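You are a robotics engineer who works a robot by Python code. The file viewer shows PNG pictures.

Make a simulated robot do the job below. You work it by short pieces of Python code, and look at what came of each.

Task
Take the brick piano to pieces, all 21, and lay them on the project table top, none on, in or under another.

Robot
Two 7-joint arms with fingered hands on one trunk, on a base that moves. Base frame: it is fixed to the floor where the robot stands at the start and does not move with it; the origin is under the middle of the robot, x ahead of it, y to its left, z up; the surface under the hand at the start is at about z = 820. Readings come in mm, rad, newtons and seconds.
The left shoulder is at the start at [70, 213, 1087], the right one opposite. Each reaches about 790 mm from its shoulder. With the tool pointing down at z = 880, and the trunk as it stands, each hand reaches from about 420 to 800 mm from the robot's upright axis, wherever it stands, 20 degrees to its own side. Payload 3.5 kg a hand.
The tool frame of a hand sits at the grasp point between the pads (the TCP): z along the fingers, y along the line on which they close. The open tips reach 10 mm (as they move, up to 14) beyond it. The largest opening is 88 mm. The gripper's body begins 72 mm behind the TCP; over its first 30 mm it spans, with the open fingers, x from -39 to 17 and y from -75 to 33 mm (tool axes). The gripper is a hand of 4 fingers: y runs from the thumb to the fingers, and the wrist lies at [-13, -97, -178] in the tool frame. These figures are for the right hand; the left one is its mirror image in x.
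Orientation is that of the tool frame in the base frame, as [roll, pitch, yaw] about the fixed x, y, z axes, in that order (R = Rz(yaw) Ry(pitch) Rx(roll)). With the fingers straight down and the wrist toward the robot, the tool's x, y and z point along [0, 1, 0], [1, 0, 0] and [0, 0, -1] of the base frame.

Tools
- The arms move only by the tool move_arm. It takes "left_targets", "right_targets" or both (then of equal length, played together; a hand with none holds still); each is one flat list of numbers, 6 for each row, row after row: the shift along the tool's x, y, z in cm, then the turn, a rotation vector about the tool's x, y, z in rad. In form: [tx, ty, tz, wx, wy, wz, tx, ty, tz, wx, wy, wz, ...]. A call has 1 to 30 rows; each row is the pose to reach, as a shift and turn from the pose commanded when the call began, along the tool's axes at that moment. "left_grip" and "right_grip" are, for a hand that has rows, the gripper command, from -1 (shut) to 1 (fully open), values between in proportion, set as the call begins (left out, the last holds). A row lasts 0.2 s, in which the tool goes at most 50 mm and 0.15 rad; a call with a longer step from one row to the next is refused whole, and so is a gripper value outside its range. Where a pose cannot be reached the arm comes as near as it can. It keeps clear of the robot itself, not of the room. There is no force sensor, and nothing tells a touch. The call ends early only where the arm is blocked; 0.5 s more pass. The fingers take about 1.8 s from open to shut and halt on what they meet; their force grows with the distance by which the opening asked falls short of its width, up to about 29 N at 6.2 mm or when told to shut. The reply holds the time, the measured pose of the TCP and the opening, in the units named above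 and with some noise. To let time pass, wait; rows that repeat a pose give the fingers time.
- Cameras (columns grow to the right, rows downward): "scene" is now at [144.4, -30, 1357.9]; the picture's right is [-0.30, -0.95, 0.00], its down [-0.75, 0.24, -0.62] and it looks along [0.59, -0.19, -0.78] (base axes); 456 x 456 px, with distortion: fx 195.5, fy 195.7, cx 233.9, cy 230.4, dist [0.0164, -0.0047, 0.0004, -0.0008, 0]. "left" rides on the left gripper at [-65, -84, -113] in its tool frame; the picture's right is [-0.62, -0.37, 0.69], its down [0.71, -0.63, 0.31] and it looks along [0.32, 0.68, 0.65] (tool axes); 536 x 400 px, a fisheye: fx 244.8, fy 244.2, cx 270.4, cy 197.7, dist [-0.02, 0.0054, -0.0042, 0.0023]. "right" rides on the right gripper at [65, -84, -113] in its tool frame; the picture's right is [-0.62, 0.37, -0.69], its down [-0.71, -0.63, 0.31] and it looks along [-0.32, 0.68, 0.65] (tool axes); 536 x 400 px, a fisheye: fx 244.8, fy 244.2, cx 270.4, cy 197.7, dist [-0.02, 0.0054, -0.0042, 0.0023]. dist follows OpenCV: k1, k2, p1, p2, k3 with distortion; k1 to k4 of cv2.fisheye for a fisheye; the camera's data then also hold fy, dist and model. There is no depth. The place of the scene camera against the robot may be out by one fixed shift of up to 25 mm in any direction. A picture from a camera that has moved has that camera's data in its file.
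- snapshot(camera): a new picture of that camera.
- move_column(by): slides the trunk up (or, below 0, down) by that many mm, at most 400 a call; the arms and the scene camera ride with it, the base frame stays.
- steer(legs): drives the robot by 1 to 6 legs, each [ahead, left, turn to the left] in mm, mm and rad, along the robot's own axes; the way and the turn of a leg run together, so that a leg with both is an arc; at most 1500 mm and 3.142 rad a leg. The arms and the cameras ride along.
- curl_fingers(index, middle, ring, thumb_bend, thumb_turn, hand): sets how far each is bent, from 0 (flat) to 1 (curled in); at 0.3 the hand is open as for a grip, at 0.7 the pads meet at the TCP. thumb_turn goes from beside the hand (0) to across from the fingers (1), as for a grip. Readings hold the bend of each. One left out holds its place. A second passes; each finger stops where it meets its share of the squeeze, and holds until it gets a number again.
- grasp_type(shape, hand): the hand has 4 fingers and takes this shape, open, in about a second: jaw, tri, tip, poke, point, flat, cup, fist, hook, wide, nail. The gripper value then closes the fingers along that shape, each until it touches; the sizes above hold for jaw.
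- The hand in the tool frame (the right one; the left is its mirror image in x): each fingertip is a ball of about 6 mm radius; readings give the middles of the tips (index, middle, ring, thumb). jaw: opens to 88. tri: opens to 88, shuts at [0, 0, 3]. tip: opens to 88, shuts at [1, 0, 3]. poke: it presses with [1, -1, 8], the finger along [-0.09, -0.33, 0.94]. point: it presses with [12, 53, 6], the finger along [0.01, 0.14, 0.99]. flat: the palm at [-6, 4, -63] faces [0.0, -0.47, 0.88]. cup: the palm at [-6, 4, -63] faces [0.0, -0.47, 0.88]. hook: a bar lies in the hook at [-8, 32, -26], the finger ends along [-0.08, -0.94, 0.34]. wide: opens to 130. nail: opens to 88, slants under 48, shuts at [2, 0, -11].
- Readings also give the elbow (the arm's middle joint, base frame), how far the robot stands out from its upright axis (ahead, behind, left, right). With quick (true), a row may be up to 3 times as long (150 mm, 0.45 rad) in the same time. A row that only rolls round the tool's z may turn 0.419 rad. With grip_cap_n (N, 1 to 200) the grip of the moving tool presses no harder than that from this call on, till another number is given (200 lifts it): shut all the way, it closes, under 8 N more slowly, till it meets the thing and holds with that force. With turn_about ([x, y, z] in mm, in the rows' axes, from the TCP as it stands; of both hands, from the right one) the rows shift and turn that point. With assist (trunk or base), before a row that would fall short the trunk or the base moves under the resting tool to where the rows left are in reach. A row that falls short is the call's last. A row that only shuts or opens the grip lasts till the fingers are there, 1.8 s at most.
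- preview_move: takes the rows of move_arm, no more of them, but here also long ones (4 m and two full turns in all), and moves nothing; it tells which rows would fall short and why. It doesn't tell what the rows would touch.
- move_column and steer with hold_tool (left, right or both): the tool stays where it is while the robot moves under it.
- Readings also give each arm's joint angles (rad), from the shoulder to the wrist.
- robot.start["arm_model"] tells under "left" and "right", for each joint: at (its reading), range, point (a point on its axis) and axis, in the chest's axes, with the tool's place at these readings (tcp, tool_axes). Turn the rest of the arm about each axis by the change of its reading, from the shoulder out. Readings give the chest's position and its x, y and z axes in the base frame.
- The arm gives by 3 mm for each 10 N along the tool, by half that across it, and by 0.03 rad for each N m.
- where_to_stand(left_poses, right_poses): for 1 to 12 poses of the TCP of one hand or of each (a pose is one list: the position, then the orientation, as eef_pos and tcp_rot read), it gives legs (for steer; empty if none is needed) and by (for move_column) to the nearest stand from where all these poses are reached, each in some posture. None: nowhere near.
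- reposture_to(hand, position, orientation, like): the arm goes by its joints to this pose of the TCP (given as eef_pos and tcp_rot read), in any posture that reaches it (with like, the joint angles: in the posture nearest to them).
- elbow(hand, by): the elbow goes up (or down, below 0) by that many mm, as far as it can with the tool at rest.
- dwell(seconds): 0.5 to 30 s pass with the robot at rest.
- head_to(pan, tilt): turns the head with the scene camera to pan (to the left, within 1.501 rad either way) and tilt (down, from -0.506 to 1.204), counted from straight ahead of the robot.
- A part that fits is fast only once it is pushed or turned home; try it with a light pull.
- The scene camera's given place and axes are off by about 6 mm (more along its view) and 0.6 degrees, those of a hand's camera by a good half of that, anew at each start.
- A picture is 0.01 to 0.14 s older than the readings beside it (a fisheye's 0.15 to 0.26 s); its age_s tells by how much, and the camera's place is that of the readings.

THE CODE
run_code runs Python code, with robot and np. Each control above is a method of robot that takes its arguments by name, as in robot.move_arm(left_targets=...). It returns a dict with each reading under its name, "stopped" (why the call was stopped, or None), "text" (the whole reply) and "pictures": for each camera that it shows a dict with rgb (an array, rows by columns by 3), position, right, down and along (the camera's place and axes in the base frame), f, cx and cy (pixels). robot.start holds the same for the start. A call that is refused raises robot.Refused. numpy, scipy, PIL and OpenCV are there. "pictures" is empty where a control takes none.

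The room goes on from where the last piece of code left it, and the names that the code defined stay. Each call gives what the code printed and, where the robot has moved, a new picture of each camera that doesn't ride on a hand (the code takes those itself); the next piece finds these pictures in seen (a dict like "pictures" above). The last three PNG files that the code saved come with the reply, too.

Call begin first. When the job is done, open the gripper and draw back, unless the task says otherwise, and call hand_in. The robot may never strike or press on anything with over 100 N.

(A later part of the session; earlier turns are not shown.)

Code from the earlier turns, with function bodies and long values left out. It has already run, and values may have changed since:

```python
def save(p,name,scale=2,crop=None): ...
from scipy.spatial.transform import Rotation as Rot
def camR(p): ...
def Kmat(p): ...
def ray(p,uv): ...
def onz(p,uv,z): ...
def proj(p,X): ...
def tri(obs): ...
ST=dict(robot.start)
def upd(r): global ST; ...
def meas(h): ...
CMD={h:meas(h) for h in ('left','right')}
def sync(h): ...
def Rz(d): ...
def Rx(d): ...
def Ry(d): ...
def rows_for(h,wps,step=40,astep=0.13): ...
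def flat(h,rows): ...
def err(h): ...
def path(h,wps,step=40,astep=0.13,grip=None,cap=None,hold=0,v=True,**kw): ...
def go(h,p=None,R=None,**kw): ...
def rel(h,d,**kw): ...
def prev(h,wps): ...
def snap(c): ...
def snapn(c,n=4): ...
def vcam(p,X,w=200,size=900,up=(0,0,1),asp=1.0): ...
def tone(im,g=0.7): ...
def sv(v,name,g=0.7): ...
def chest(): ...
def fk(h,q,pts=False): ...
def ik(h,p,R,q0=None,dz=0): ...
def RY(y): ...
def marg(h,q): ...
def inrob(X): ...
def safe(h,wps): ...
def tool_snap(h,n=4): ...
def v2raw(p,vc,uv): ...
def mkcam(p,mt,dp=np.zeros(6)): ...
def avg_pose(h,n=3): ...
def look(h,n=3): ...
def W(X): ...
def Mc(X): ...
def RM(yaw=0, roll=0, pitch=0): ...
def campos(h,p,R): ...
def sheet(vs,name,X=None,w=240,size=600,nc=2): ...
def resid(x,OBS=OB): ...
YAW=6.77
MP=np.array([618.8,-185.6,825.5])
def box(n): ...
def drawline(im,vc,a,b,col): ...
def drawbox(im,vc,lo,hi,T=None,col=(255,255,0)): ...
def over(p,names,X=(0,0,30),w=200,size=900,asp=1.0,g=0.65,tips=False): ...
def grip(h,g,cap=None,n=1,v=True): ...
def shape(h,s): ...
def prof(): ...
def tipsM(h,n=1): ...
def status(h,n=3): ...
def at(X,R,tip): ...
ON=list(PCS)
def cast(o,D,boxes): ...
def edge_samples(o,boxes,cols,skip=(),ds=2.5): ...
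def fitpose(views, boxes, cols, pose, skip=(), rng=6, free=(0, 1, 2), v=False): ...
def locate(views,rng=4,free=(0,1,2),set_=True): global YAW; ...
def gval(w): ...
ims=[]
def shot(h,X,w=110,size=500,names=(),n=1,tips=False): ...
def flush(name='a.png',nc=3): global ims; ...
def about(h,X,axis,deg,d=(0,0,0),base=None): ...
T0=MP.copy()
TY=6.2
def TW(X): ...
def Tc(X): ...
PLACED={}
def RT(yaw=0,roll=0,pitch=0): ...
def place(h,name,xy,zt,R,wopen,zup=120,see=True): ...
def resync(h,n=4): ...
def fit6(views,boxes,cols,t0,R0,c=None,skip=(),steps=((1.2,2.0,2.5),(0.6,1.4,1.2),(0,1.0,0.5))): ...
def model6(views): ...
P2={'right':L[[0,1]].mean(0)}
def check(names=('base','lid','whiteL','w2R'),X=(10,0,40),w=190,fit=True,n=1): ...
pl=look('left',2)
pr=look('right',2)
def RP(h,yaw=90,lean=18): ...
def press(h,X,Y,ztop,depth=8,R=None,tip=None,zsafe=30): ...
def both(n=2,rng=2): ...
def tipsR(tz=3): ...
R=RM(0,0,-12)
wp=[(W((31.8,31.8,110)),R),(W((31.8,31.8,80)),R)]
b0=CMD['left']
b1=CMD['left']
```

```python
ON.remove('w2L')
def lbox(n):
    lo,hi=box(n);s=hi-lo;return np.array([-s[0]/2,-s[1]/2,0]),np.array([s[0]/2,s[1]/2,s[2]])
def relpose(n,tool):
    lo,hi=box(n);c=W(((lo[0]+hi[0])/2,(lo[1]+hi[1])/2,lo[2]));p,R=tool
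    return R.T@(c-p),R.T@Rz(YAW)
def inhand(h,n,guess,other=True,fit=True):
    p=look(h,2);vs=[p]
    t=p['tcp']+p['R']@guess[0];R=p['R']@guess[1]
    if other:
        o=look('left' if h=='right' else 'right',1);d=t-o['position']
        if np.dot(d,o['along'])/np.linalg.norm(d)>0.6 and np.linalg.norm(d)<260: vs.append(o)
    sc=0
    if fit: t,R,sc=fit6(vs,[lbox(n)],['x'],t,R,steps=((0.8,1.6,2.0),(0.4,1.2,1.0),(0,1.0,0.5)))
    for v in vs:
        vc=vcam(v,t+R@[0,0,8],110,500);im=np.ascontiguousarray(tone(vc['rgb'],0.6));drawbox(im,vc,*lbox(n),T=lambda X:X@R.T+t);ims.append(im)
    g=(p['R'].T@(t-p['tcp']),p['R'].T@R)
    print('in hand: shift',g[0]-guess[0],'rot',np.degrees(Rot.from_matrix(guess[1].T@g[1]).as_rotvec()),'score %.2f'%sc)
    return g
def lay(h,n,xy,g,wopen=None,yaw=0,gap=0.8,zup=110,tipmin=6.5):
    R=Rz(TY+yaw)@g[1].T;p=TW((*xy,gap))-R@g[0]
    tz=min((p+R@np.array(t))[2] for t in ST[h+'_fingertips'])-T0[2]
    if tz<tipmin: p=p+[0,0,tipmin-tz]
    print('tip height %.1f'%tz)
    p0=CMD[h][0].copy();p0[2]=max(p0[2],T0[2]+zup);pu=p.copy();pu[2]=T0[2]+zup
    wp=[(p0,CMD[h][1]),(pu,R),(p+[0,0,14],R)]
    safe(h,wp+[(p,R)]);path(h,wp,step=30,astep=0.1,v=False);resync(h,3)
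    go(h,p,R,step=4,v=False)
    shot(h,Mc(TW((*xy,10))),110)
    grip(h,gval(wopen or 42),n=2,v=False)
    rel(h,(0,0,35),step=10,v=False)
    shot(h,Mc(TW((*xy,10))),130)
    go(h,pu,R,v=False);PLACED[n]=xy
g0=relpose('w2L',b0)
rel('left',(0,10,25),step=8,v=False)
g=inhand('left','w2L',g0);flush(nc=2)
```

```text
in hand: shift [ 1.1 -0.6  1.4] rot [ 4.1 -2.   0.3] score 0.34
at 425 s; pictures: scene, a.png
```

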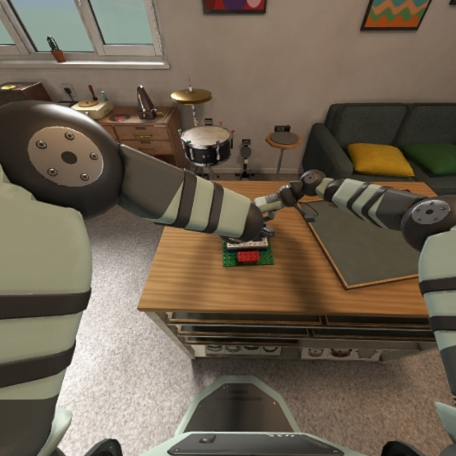

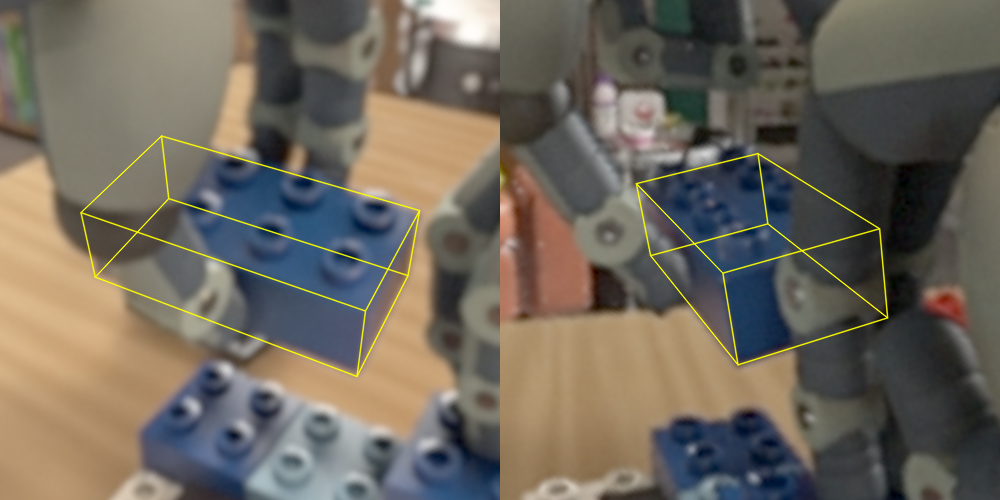

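```python
lay('left','w2L',(72,215),g)
rel('right',(0,0,40),step=8,v=False)
def mkpress(h):
    shape(h,'poke');upd(robot.dwell(seconds=1));upd(robot.curl_fingers(hand=h,index=0.68,middle=0.68));upd(robot.dwell(seconds=1));print(ST[h+'_fingertips'])
def mkgrip(h,s='tri',w=44):
    shape(h,s);upd(robot.dwell(seconds=1));grip(h,gval(w),n=2)
mkpress('left');mkgrip('right')
go('right',W((25,-60,115)),RM(0,0,-5),v=False)
go('left',W((35,70,110)),RP('left'),v=False)
resync('left',2);resync('right',2)
pl,pr=both(2,8)
ims.append(over(pr,['base','w2R','w1L','w1M'],(10,0,30),200,500));flush()
```

```text
tip height 8.3
left poke 0.3 [[-1.3, 5.8, 4.3], [7.7, -2.1, -35.7], [21.5, -6.4, -42.0], [-9.9, 1.6, -33.1]] [0.65, 0.9, 0.92, 1.0, 0.92]
[[-4.9, 8.1, 2.4], [7.8, 2.4, -3.6], [21.3, -6.4, -46.3], [-5.4, -3.4, -34.6]]
right tri 82.2 [[6.8, 49.2, 3.2], [-6.7, 49.8, 3.4], [-20.3, -5.6, -46.0], [-0.3, -45.7, 2.2]] [0.31, 0.31, 0.95, 0.35, 0.98]
right grip 0.0 open 42.5 tips [[6.7, 27.3, 2.9], [-7.9, 28.0, 2.5], [-20.3, -5.6, -46.0], [-0.3, -28.3, 3.0]] bend [0.5, 0.51, 0.95, 0.51, 1.0] None
model moved [-8.7  3.9  0. ] yaw -1.64 score 0.48 pose [597.57, -192.91, 10.86, 826.5]
at 457 s; pictures: scene, a.png
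```

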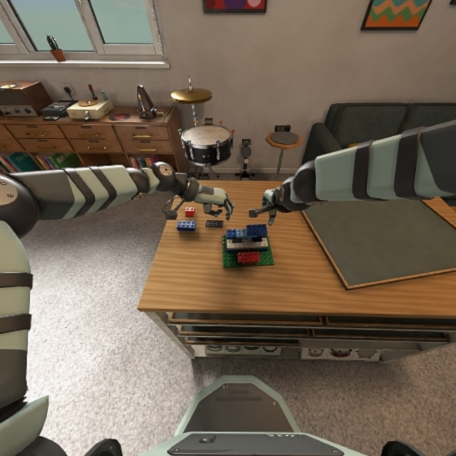

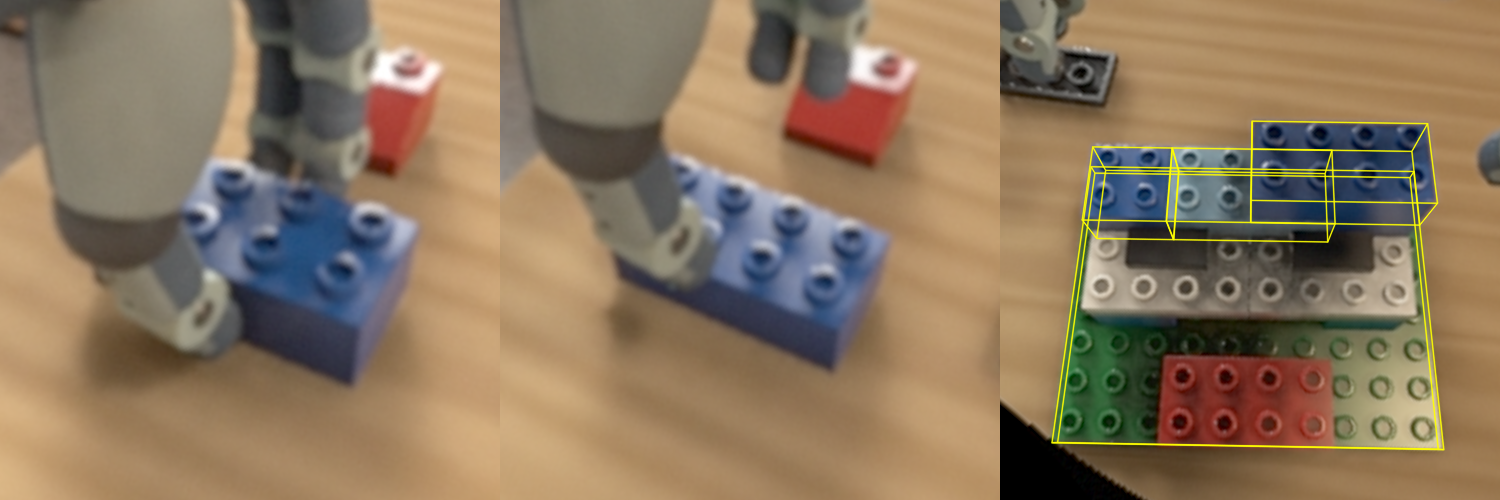

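```python
print(ST['left_fingertips'],ST['left_bend'])
def other(h): return 'left' if h=='right' else 'right'
def duo(X,w=110):
    shot('left',X,w);shot('right',X,w)
def approach(h,X,R,wopen=44,zs=None,rng=2):
    X=np.array(X,float);zs=zs or X[2]+45
    cur=Mc(CMD[h][0]);zt=max(zs,min(cur[2],140))
    wp=[(W((cur[0],cur[1],zt)),CMD[h][1]),(at((X[0],X[1],zt),R,(0,0,3)),R),(at((X[0],X[1],X[2]+24),R,(0,0,3)),R)]
    safe(h,wp+[(at(X,R,(0,0,3)),R)]);path(h,wp,step=25,v=False,grip=gval(wopen));resync(h,3)
press('left',31.8,31.8,44.5,9)
approach('right',(31.8,-31.8,54.5),RM(0,0,-12));both()
R=RM(0,0,-12)
go('right',at((31.8,-31.8,54.5),R,(0,0,3)),R,step=8,v=False);grip('right',gval(37),v=False);status('right',1)
grip('right',gval(20),n=2);status('right',1);duo((30,-25,55))
b0=CMD['right'];g0=relpose('w2R',b0)
for a in (-8,-15):
    go('right',*about('right',(15.9,-32,44.5),(0,1,0),a,base=b0),astep=0.06,v=False);print(a);status('right',1);status('left',1);duo((30,-25,55))
flush(nc=2)
```

```text
[[-4.9, 8.1, 2.4], [9.4, 8.2, 2.3], [21.3, -6.4, -46.3], [-5.4, -3.4, -34.6]] [0.68, 0.68, 0.95, 1.0, 1.0]
left cmd [30.2 40.2 42.7] err [-0.1  0.9  9.3] ang [-0.7 -0.5 -0.1] open 24.5 | idx [25.5 31.3 52.1] mid [39.3 32.4 52.1] th [24.4 55.4 83.6] | loc [-4.5  9.3  3. ] [ -5.4  -3.4 -34.6]
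model moved [ 1.6 -2.2  0. ] yaw -0.27 score 0.34 pose [599.52, -194.79, 10.59, 826.5]
right cmd [ 31.2 -31.8  57.4] err [-1.3 -1.2  0.5] ang [-0.2  0.1 -0.3] open 37.9 | idx [ 53.7 -25.7  59.5] mid [ 54.7 -40.   60.1] th [  6.3 -33.3  51.1] | loc [ 7.4 23.6  3.3] [ -0.4 -24.5   1.8]
right grip -0.5454545454545454 open 22.0 tips [[7.1, 17.0, 3.9], [-7.4, 18.1, 3.2], [-20.9, -6.6, -52.8], [-0.9, -20.5, 2.5]] bend [0.6, 0.6, 0.99, 0.58, 1.0] None
right cmd [ 31.2 -31.8  57.4] err [-2.7  0.   0.5] ang [ 0.   0.2 -0.4] open 26.1 | idx [ 46.  -24.8  57.6] mid [ 46.1 -39.2  58.5] th [  7.2 -31.4  51.3] | loc [ 7.1 17.   3.9] [  0.2 -22.2   2.1]
-8
right cmd [ 29.2 -31.8  59.4] err [-1.8 -0.6 -0.2] ang [ 0.1  0.4 -0.4] open 24.0 | idx [ 46.  -24.9  61.5] mid [ 47.  -40.2  62.2] th [  8.1 -33.2  49.2] | loc [ 7.6 18.2  4.1] [ -1.  -21.5   2.9]
left cmd [28.4 42.6 42.7] err [2.  1.6 8.1] ang [-0.6 -0.3  0.1] open 25.5 | idx [22.4 31.7 52.1] mid [37.7 32.9 53. ] th [24.7 58.4 82.5] | loc [-8.1 12.2  2.7] [ -5.4  -3.4 -34.6]
-15
right cmd [ 27.3 -31.8  60.9] err [-2.  -0.9  0.5] ang [-0.1  0.2  0. ] open 24.2 | idx [ 41.5 -25.2  65.7] mid [ 42.  -39.1  66.3] th [  6.6 -32.5  49.3] | loc [ 7.5 16.4  3.4] [  0.3 -22.2   2.4]
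left cmd [28.4 42.6 42.7] err [-1.8 -3.4 10.1] ang [-0.8 -0.6 -0.4] open 23.4 | idx [22.5 33.6 51.2] mid [37.8 35.2 51.8] th [20.9 53.5 84.4] | loc [-4.1  4.8  3.3] [ -5.4  -3.4 -34.6]
at 482 s; pictures: scene, a.png
```

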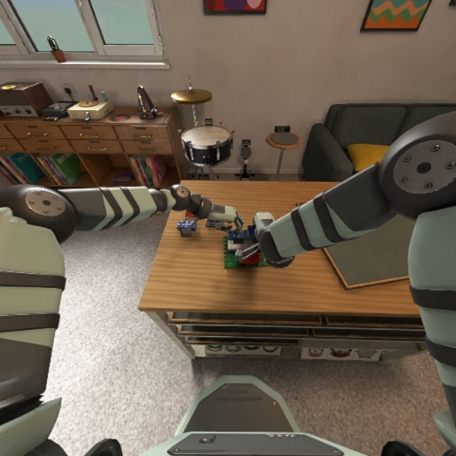

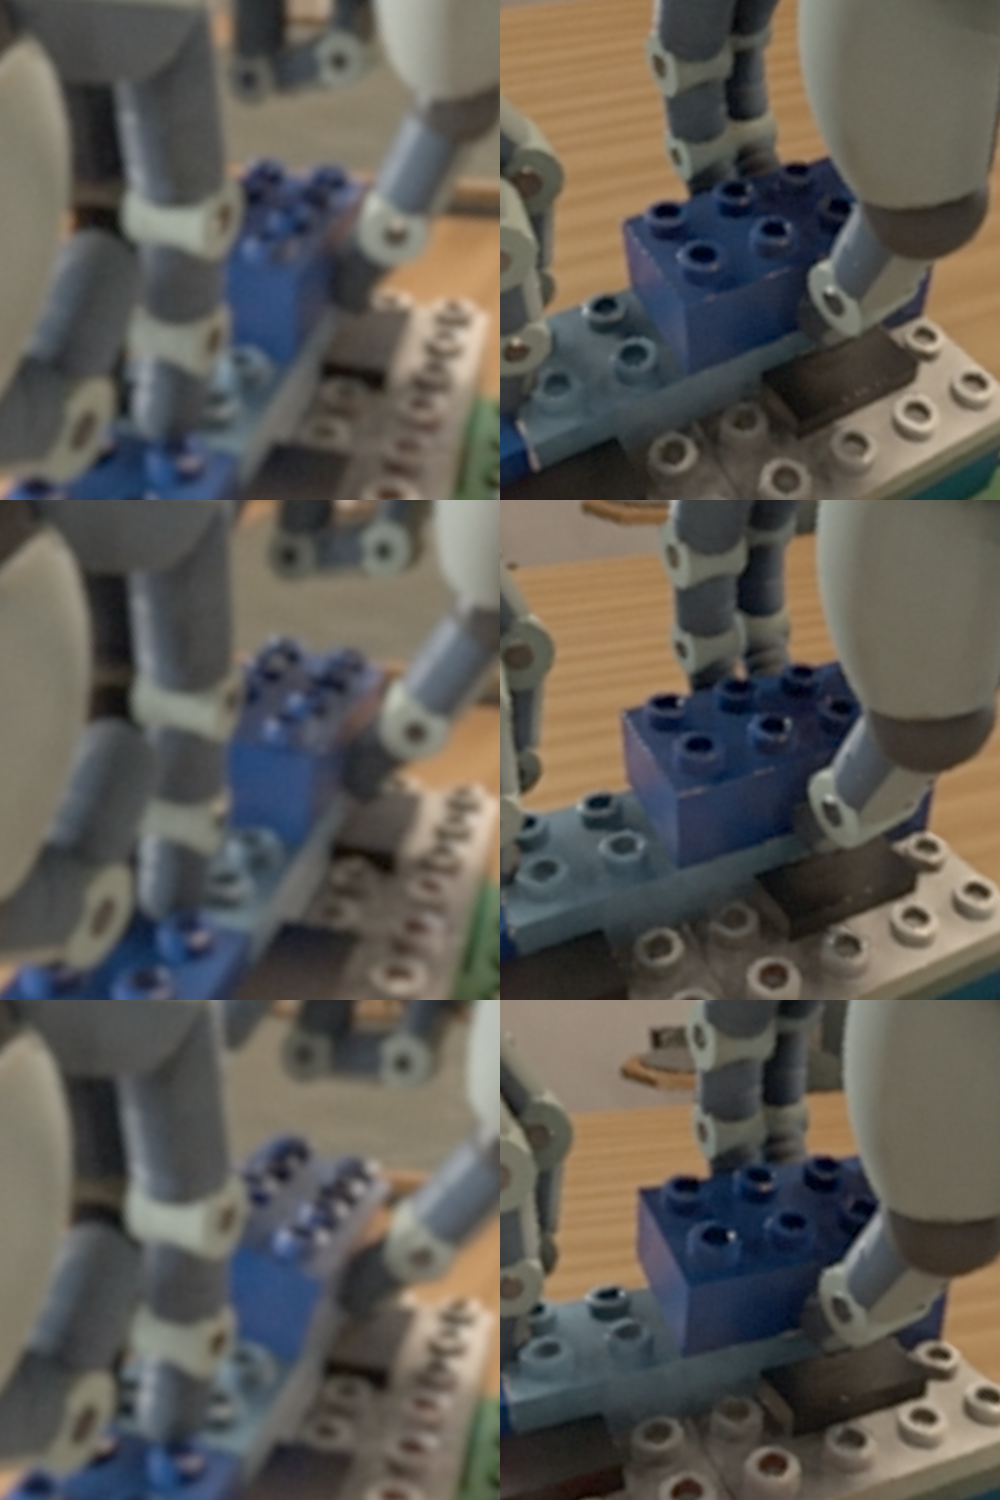

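```python
def liftout(h,X,sg,axis=(0,1,0)):
    b1=CMD[h]
    for dz,a in ((3,0),(7,3),(14,6)):
        go(h,*about(h,X,axis,sg*a,(0,0,dz),base=b1),step=2,astep=0.06,v=False);e=err(h)[0];print(dz,'err',e,'open',ST[h+'_opening'])
        if e[2]<-4.5: print('still held');return False
    return True
if liftout('right',(29,-32,55),1):
    duo((30,-25,55),130)
    rel('right',(0,-10,25),step=8,v=False)
    g=inhand('right','w2R',g0)
flush(nc=2)
```

```text
3 err [-2.7  0.5 -1.5] open 24.4
7 err [-1.5 -3.3 -1. ] open 21.9
14 err [-1.5  3.1 -1.3] open 23.5
in hand: shift [-0.2 -3.8 -1.4] rot [1.3 2.2 0.6] score 0.31
at 490 s; pictures: scene, a.png
```

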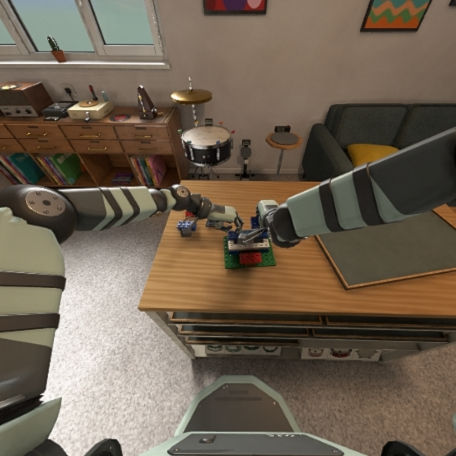

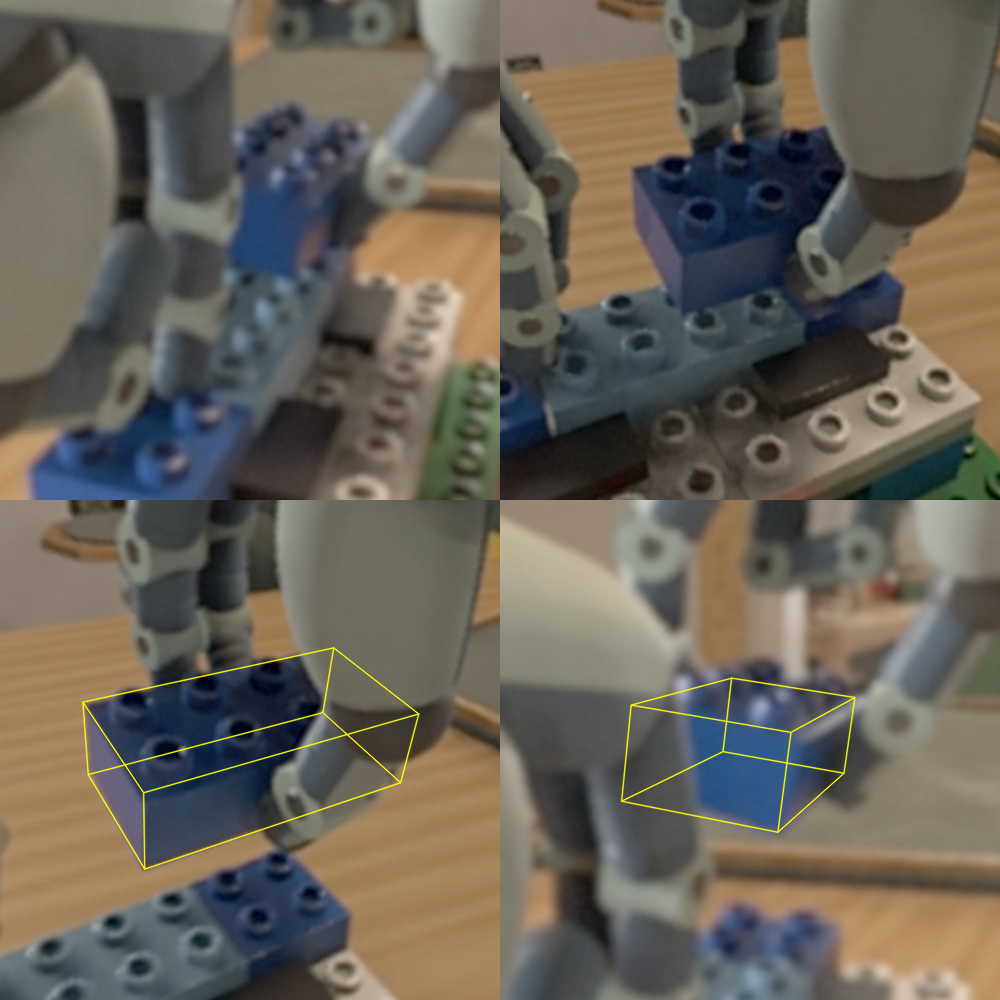

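```python
ON.remove('w2R')
lay('right','w2R',(140,-160),g)
rel('left',(0,0,22),step=6,v=False)
R=RM(7,0,12)
approach('right',(31.8,-52.8,37),R)
both(2,10)
press('left',31.8,15.9,44.5,9,zsafe=10)
approach('right',(31.8,-52.8,37),R,zs=62,wopen=41);both()
go('right',at((31.8,-52.8,37),R,(0,0,3)),R,step=6,v=False);status('right',2)
duo((25,-50,40),90);flush(nc=2)
```

```text
tip height 4.9
model moved [-7.6 -2.8  0. ] yaw 1.26 score 0.44 pose [592.55, -198.89, 11.86, 826.5]
left cmd [30.1 24.3 42.7] err [-0.2  0.2  9.8] ang [-0.8 -0.7 -0.1] open 25.0 | idx [25.9 15.8 51.7] mid [38.6 16.2 51.1] th [24.2 38.8 84.1] | loc [-4.   8.   3.5] [ -5.4  -3.4 -34.6]
model moved [-2.7 -1.1  0. ] yaw -0.22 score 0.34 pose [590.16, -200.53, 11.64, 826.5]
right cmd [ 32.4 -52.8  39.9] err [-0.1  0.2 -0.2] ang [ 0.1  0.1 -0. ] open 41.2 | idx [ 56.3 -42.1  30.6] mid [ 57.8 -58.1  30.4] th [  5.3 -55.7  43.2] | loc [ 7.7 26.3  4. ] [ -0.3 -27.3   2.2]
at 522 s; pictures: scene, a.png
```

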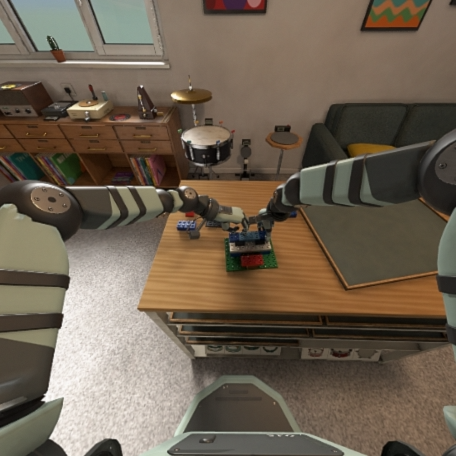

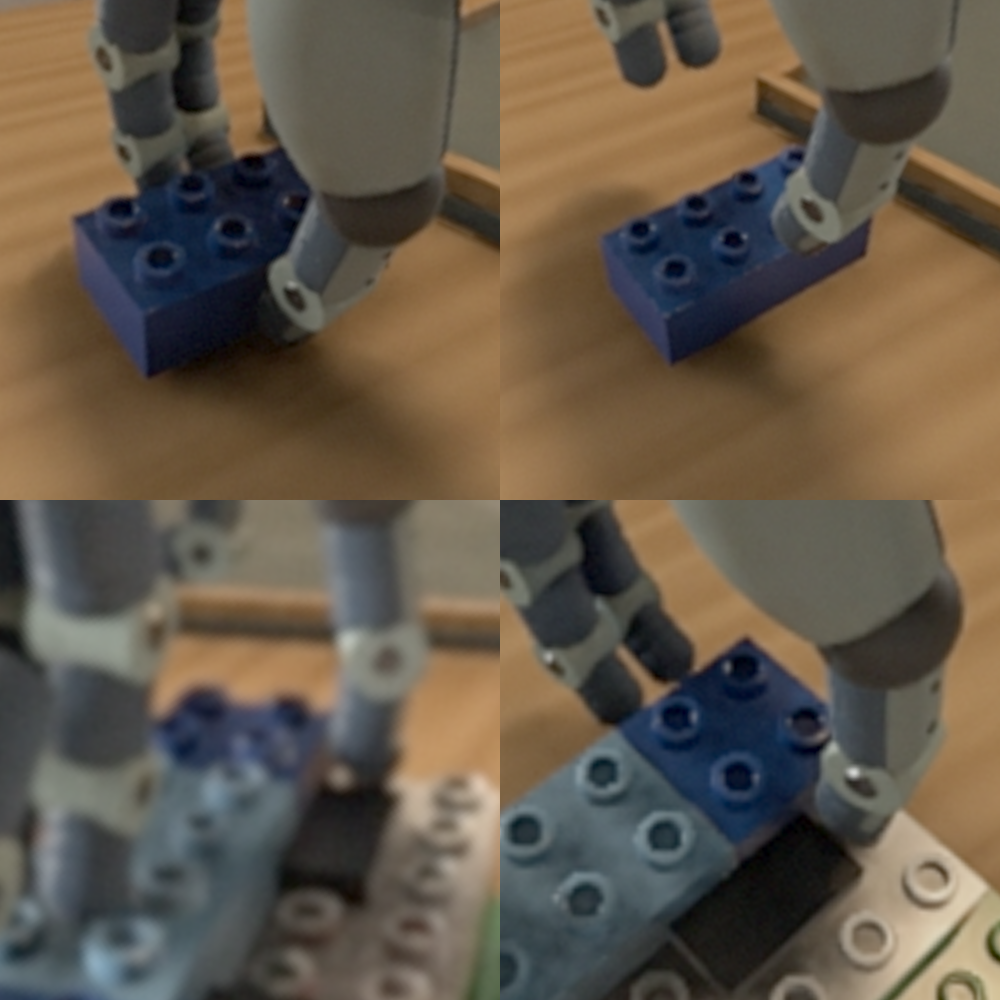

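```python
rel('right',(0,0,-0.7),v=False)
grip('right',gval(21),n=2);status('right',1);duo((30,-48,38),100)
b0=CMD['right'];g0=relpose('w1R',b0)
for a in (7,13):
    go('right',*about('right',(47.7,-48,25.4),(0,1,0),a,base=b0),astep=0.06,v=False);print(a);status('right',1);status('left',1);duo((30,-48,38),100)
flush(nc=2)
```

```text
right grip -0.5227272727272727 open 20.4 tips [[8.5, 16.2, 2.6], [-6.7, 14.3, 2.7], [-20.6, -6.0, -51.1], [1.3, -24.7, 3.5]] bend [0.61, 0.62, 0.99, 0.55, 1.0] None
right cmd [ 32.4 -52.8  39.2] err [ 1.  -0.7  0.7] ang [ 0.2 -0.1 -0.1] open 26.7 | idx [ 48.3 -44.4  33.9] mid [ 47.5 -58.7  34.1] th [  8.5 -56.1  43.1] | loc [ 7.4 16.7  2.9] [  0.  -25.2   2. ]
7
right cmd [ 34.2 -52.8  41. ] err [ 1.2 -0.1  0.4] ang [ 0.2 -0.1 -0.3] open 24.0 | idx [ 48.1 -44.6  33.1] mid [ 49.5 -57.   33.7] th [ 12.  -55.5  45.4] | loc [ 6.8 15.5  3.8] [ -0.3 -23.6   3.8]
left cmd [32.7 25.5 42.7] err [-0.1 -1.8 10.5] ang [-0.7 -0.5 -0.1] open 23.9 | idx [26.4 19.4 50.5] mid [41.3 15.2 53.3] th [26.9 38.  84.8] | loc [-6.2  3.2  3.9] [ -5.4  -3.4 -34.6]
13
right cmd [ 35.9 -52.8  42.3] err [ 0.4 -0.4  0.5] ang [ 0.1 -0.5 -0.5] open 22.8 | idx [ 48.9 -44.7  32.6] mid [ 49.3 -59.1  32.5] th [ 13.4 -55.8  49.1] | loc [ 6.9 16.4  4.1] [ -0.3 -23.6   3.8]
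left cmd [32.7 25.5 42.7] err [-0.1 -1.7 10.5] ang [-0.7 -0.4  0. ] open 23.9 | idx [26.5 19.5 50.5] mid [41.4 15.3 53.3] th [26.9 38.1 84.8] | loc [-6.2  3.2  3.9] [ -5.4  -3.4 -34.6]
at 532 s; pictures: scene, a.png
```

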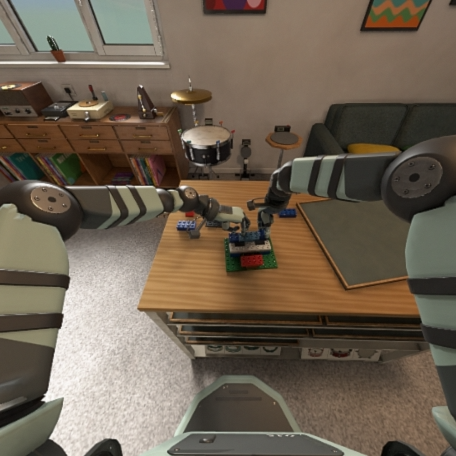

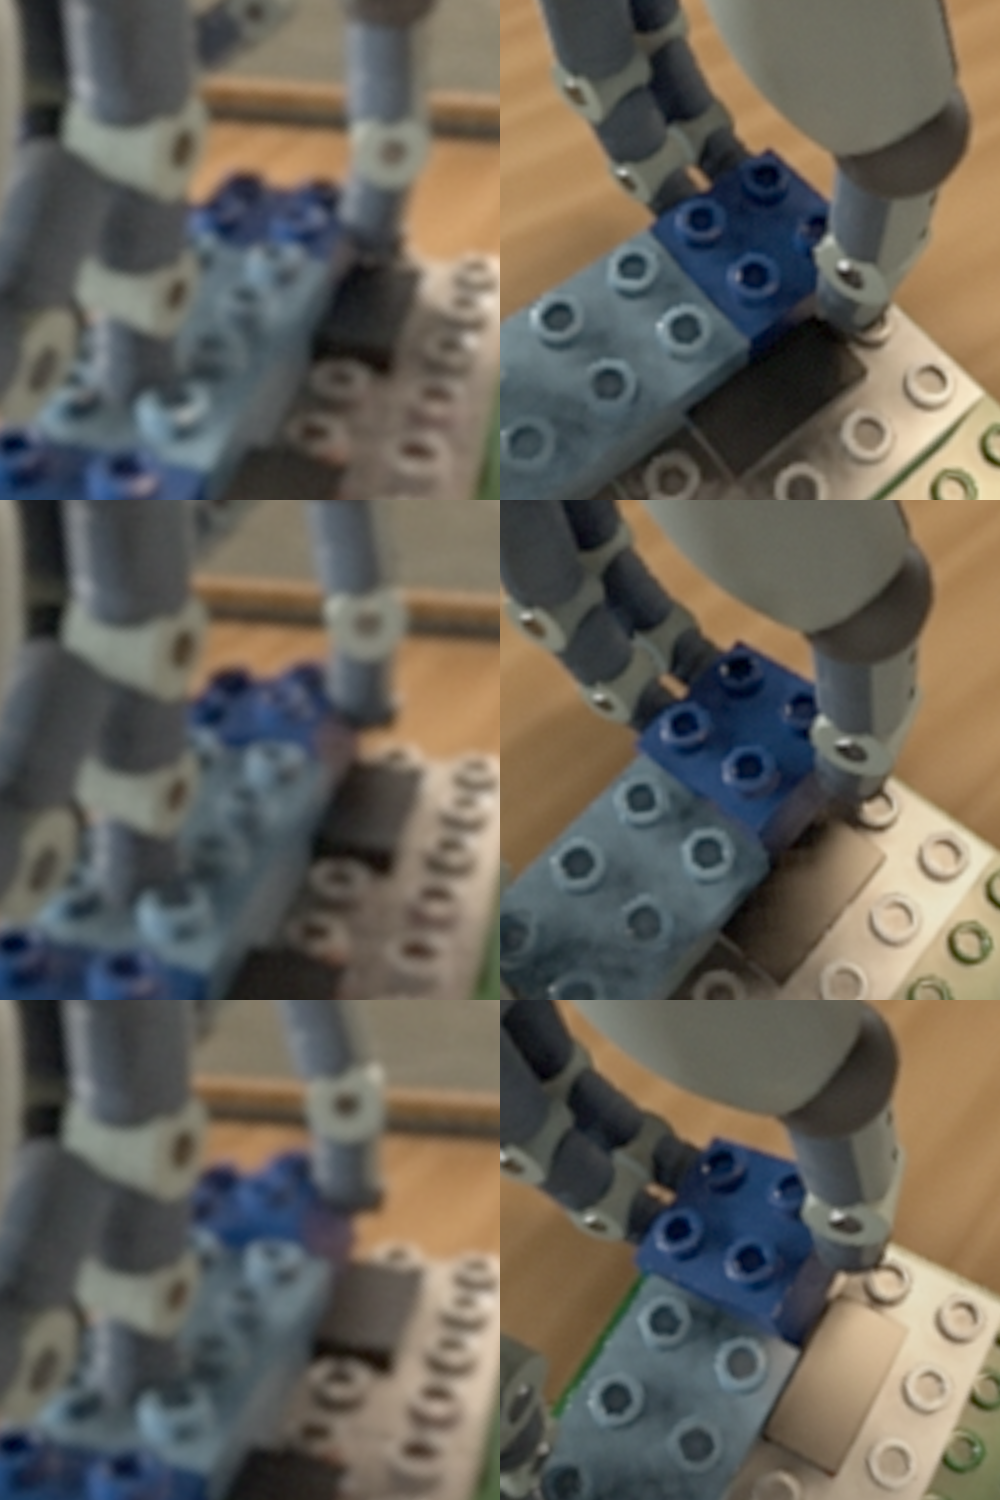

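```python
assert liftout('right',(35,-48,37),-1)
rel('right',(0,-8,25),step=8,v=False)
g=inhand('right','w1R',g0);ON.remove('w1R')
lay('right','w1R',(75,-175),g)
rel('left',(0,0,40),step=6,v=False)
mkpress('right');mkgrip('left')
go('right',W((35,-70,100)),RP('right'),v=False)
go('left',W((32,55,90)),RM(-7,0,12),v=False)
resync('left',2);resync('right',2)
pl,pr=both(2,10)
ims.append(over(pl,['base','w1L','w1M'],(10,0,30),200,500));flush()
```

```text
3 err [ 0.8 -2.  -1.3] open 23.9
7 err [ 1.8 -1.7 -0.1] open 23.4
14 err [0.7 0.3 0.3] open 23.4
in hand: shift [-0.4 -1.7  0.3] rot [-6.2 13.  -6.3] score 0.26
tip height 9.7
right poke 0.0 [[1.8, 2.8, 2.3], [-8.4, -3.7, -37.9], [-21.4, -6.5, -41.6], [10.6, 0.5, -32.3]] [0.7, 0.92, 0.92, 1.0, 0.93]
[[6.3, 16.4, 6.1], [-8.7, 8.6, 3.2], [-20.4, -6.4, -45.6], [6.1, -3.6, -34.2]]
left tri 80.9 [[-6.7, 47.5, 2.6], [7.7, 48.5, 2.9], [21.3, -6.4, -46.3], [1.0, -47.8, 2.4]] [0.32, 0.32, 0.95, 0.35, 0.98]
left grip 0.0 open 44.7 tips [[-7.2, 28.5, 3.7], [7.7, 27.8, 2.8], [21.3, -6.4, -46.3], [0.1, -28.4, 2.8]] bend [0.49, 0.5, 0.95, 0.5, 1.0] None
model moved [-6.8  1.9  0. ] yaw 0.75 score 0.53 pose [583.1, -200.0, 12.39, 826.5]
at 569 s; pictures: scene, a.png
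```

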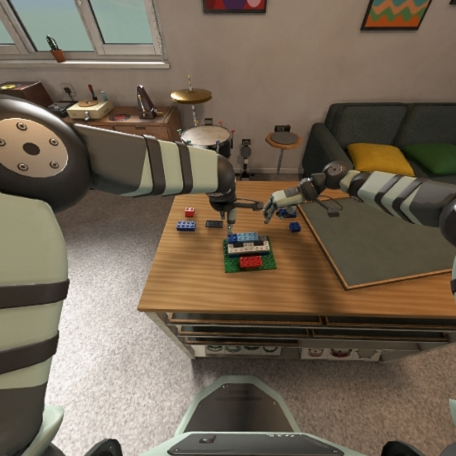

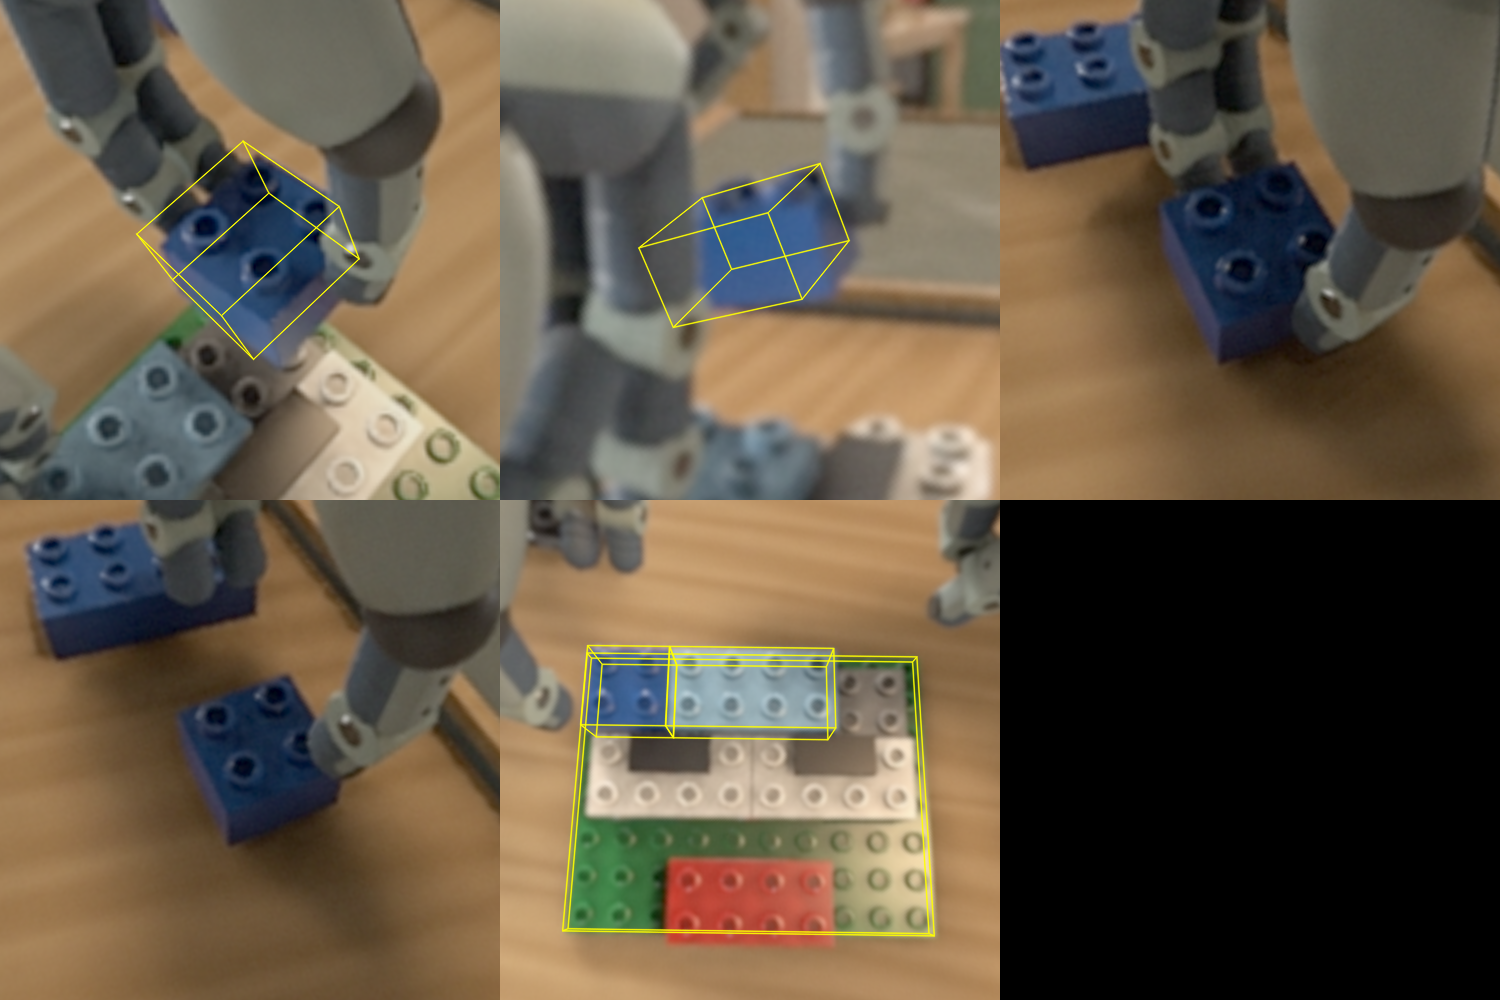

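```python
print(ST['right_fingertips'])
HOME=np.array([614.,-192.,826.5])
def recentre(h,maxd=35):
    d=HOME-MP;d[2]=0
    if np.linalg.norm(d)>maxd: d*=maxd/np.linalg.norm(d)
    rel(h,d,step=6,v=False);MP[:]=MP+d
press('right',31.8,0,44.5,5)
recentre('right')
rel('right',(0,0,20),step=6,v=False);resync('right',1)
both(2,12)
press('right',31.8,-15.9,44.5,8,zsafe=10)
R=RM(-7,0,12)
approach('left',(31.8,52.8,36.3),R,zs=62,wopen=41);both(2,4)
R=RM(-7,0,12)
go('left',at((31.8,52.8,36.3),R,(0,0,3)),R,step=6,v=False);status('left',2)
duo((25,50,40),90);flush(nc=2)
```

```text
[[6.3, 16.4, 6.1], [-8.7, 8.6, 3.2], [-20.4, -6.4, -45.6], [6.1, -3.6, -34.2]]
right cmd [30.2 -8.4 46.7] err [ 0.1 -1.9  6.4] ang [ 0.3 -0.2  0.2] open 31.0 | idx [24.9  8.7 51.9] mid [39.5 -1.8 51.9] th [ 24.1 -24.5  84.4] | loc [ 5.3 17.7  7.1] [  6.1  -3.6 -34.2]
model moved [-8.2  3.   0. ] yaw -3.56 score 0.52 pose [605.4, -190.87, 8.83, 826.5]
right cmd [ 30.1 -24.3  43.7] err [ 0.4 -0.1  8.5] ang [ 0.4 -0.8  0.3] open 38.2 | idx [24.2  6.7 54.9] mid [ 40.  -17.3  51.5] th [ 24.9 -38.3  82.9] | loc [ 6.1 30.4  7.2] [  5.2  -3.5 -33.6]
model moved [1.7 3.2 0. ] yaw 0.09 score 0.36 pose [606.63, -187.47, 8.92, 826.5]
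left cmd [32.4 52.8 39.2] err [-0.2  1.4 -0.5] ang [-0.2 -0.  -0.4] open 40.7 | idx [56.6 44.3 29.9] mid [57.7 58.9 30.5] th [ 5.  58.  41.7] | loc [-6.5 26.7  3.6] [  0.2 -27.5   2.8]
at 594 s; pictures: scene, a.png
```

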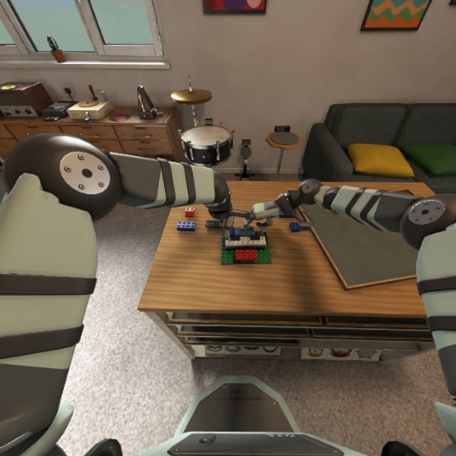

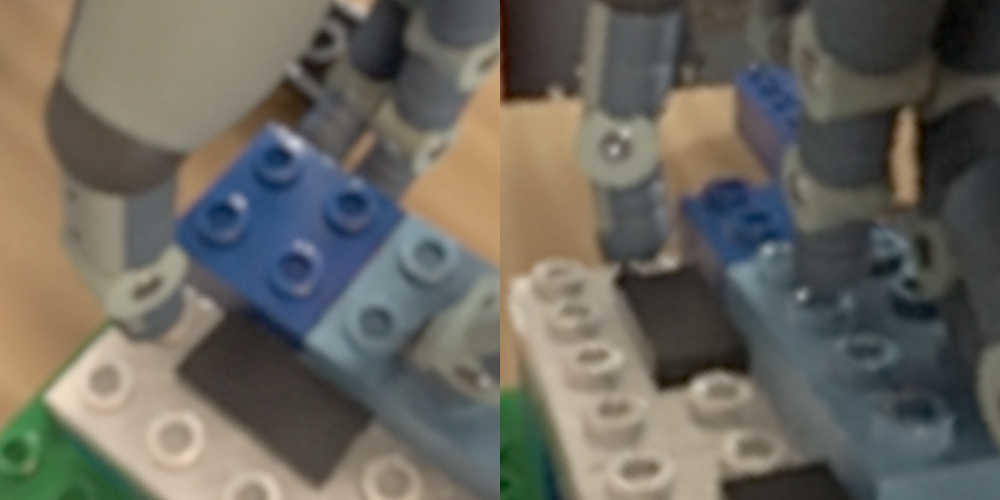

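```python
rel('left',(0,-1.2,0),v=False)
grip('left',gval(21),n=2);status('left',1);duo((30,48,38),100)
b0=CMD['left'];g0=relpose('w1L',b0)
for a in (7,13):
    go('left',*about('left',(47.7,48,25.4),(0,1,0),a,base=b0),astep=0.06,v=False);print(a);status('left',1);duo((30,48,38),100)
flush(nc=2)
```

```text
left grip -0.5227272727272727 open 28.9 tips [[-7.7, 20.5, 3.0], [7.4, 18.4, 2.6], [20.5, -4.9, -50.8], [-1.0, -21.7, 2.2]] bend [0.57, 0.59, 0.99, 0.56, 1.0] None
left cmd [32.2 51.6 39.2] err [0.1 1.4 0.4] ang [ 0.1 -0.  -0.2] open 27.6 | idx [50.7 42.8 32.6] mid [51.1 58.1 32.8] th [12.  55.3 42. ] | loc [-7.7 20.5  3. ] [ -0.3 -20.6   1.9]
7
left cmd [34.  51.6 41. ] err [1.  2.4 1.2] ang [ 0.1 -0.2 -0.3] open 25.5 | idx [50.9 43.  33.8] mid [52.6 59.1 33.7] th [14.8 55.8 46.8] | loc [-8.7 18.9  2.8] [ -0.8 -20.7   2.2]
13
left cmd [35.7 51.6 42.4] err [0.9 2.3 0.9] ang [ 0.2  0.1 -0.1] open 24.6 | idx [50.7 43.2 32.7] mid [52.2 58.3 32.9] th [17.  56.  50.4] | loc [-8.6 18.4  3.6] [ -0.5 -20.9   1.9]
at 603 s; pictures: scene, a.png
```

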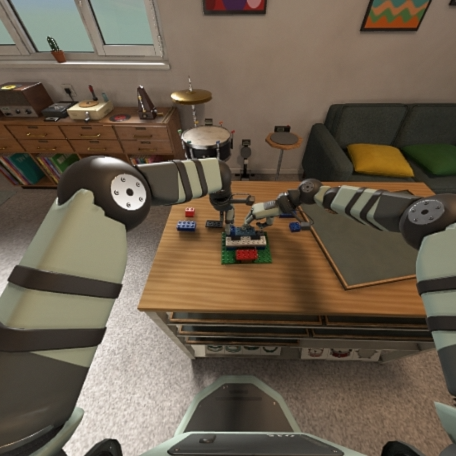

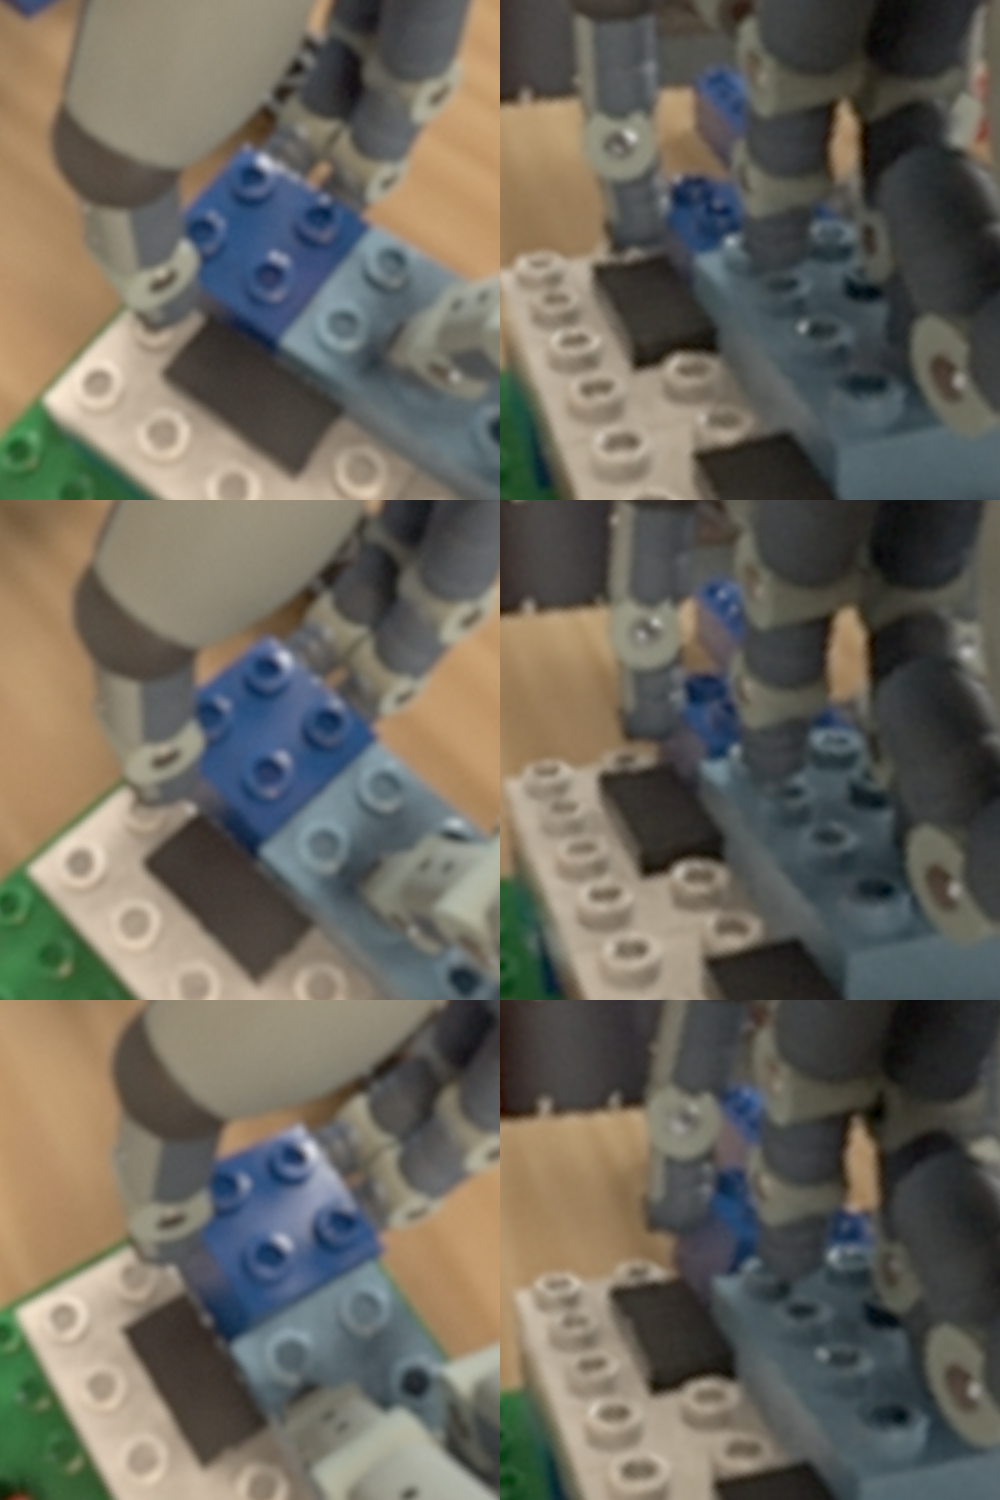

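```python
assert liftout('left',(35,48,37),-1)
rel('left',(0,8,25),step=8,v=False)
g=inhand('left','w1L',g0,fit=False);ON.remove('w1L')
lay('left','w1L',(10,215),g)
rel('right',(0,0,40),step=6,v=False)
def mkpress(h,shape_=True):
    if shape_: upd(robot.grasp_type(shape='poke',hand=h));upd(robot.dwell(seconds=1))
    for k in range(3):
        upd(robot.curl_fingers(hand=h,index=0.5,middle=0.5,ring=1.0,thumb_bend=1.0,thumb_turn=1.0));upd(robot.dwell(seconds=1))
        upd(robot.curl_fingers(hand=h,index=0.68,middle=0.68));upd(robot.dwell(seconds=1))
        T=np.array(ST[h+'_fingertips']);print(T.tolist(),ST[h+'_bend'])
        if abs(T[0,1]-8)<2.5 and abs(T[1,1]-8)<2.5: return
    raise RuntimeError('press shape')
mkpress('right',False)
R=RM(0,0,13)
approach('left',(31.8,0,36),R,wopen=41)
both(2,8)
flush()
```

```text
3 err [ 0.5  1.  -1.3] open 23.9
7 err [1.3 0.1 0.1] open 25.6
14 err [0.1 1.1 0.5] open 25.0
in hand: shift [ 0. -0.  0.] rot [ 0. -0. -0.] score 0.00
tip height 7.9
[[6.3, 29.1, 5.1], [-9.3, 8.1, 2.3], [-21.2, -7.9, -52.4], [8.9, 25.7, -20.1]] [0.48, 0.68, 1.0, 0.89, 1.0]
[[5.9, 28.8, 4.9], [-9.6, 8.3, 2.5], [-21.2, -7.9, -52.4], [9.2, 24.7, -20.6]] [0.47, 0.68, 1.0, 0.88, 1.0]
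[[6.6, 29.2, 5.4], [-9.3, 8.2, 3.3], [-21.2, -7.9, -52.4], [8.4, 24.3, -19.3]] [0.48, 0.68, 1.0, 0.88, 1.0]
Traceback (most recent call last):
  File "code52", line 15, in <module>
    mkpress('right',False)
    ~~~~~~~^^^^^^^^^^^^^^^
  File "code52", line 14, in mkpress
    raise RuntimeError('press shape')
RuntimeError: press shape
at 636 s; pictures: scene
```

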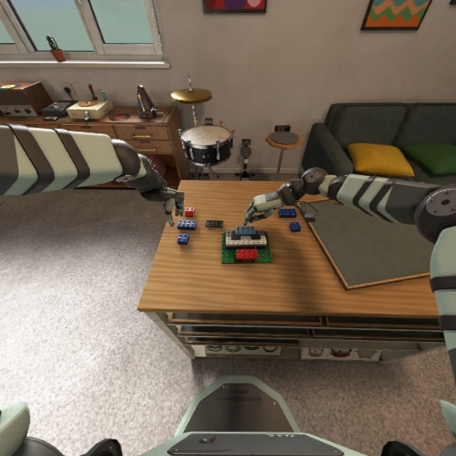

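```python
flush()
rel('right',(0,-30,40),v=False)
mkgrip('right','jaw',80)
for tb,tt in ((0.3,0.0),(0.6,0.0),(0.6,0.3),(0.9,0.0)):
    upd(robot.curl_fingers(hand='right',thumb_bend=tb,thumb_turn=tt));upd(robot.dwell(seconds=1.5));print(tb,tt,ST['right_fingertips'][3],ST['right_bend'])
upd(robot.curl_fingers(hand='right',thumb_bend=0.5,thumb_turn=0));upd(robot.dwell(seconds=1))
upd(robot.curl_fingers(hand='right',index=0.68,middle=0.68,ring=0.95));upd(robot.dwell(seconds=1.5));print(ST['right_fingertips'],ST['right_bend'])
p=look('right',1);sv(p,'b.png')
```

```text
right jaw 83.4 [[4.8, 48.5, 2.4], [-10.0, 48.6, 4.1], [-22.9, 42.7, 1.9], [1.3, -45.4, 1.2]] [0.31, 0.31, 0.36, 0.33, 0.99]
right grip 0.8181818181818181 open 81.0 tips [[4.8, 45.6, 3.7], [-9.6, 45.7, 3.4], [-23.4, 46.2, 0.3], [0.4, -47.0, 2.3]] bend [0.33, 0.34, 0.34, 0.32, 0.97] None
0.3 0.0 [89.9, -27.4, -62.6] [0.33, 0.34, 0.34, 0.29, 0.05]
0.6 0.0 [79.3, 5.2, -55.9] [0.33, 0.34, 0.34, 0.39, 0.12]
0.6 0.3 [69.2, -10.3, -27.0] [0.33, 0.34, 0.34, 0.39, 0.28]
0.9 0.0 [49.4, 30.9, -43.0] [0.33, 0.34, 0.34, 0.96, 0.18]
[[5.0, 7.3, 4.9], [-9.1, 8.8, 2.7], [-19.3, -13.9, -43.4], [84.2, -3.5, -60.2]] [0.67, 0.67, 0.94, 0.41, 0.12]
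at 656 s; pictures: scene, a.png, b.png
```

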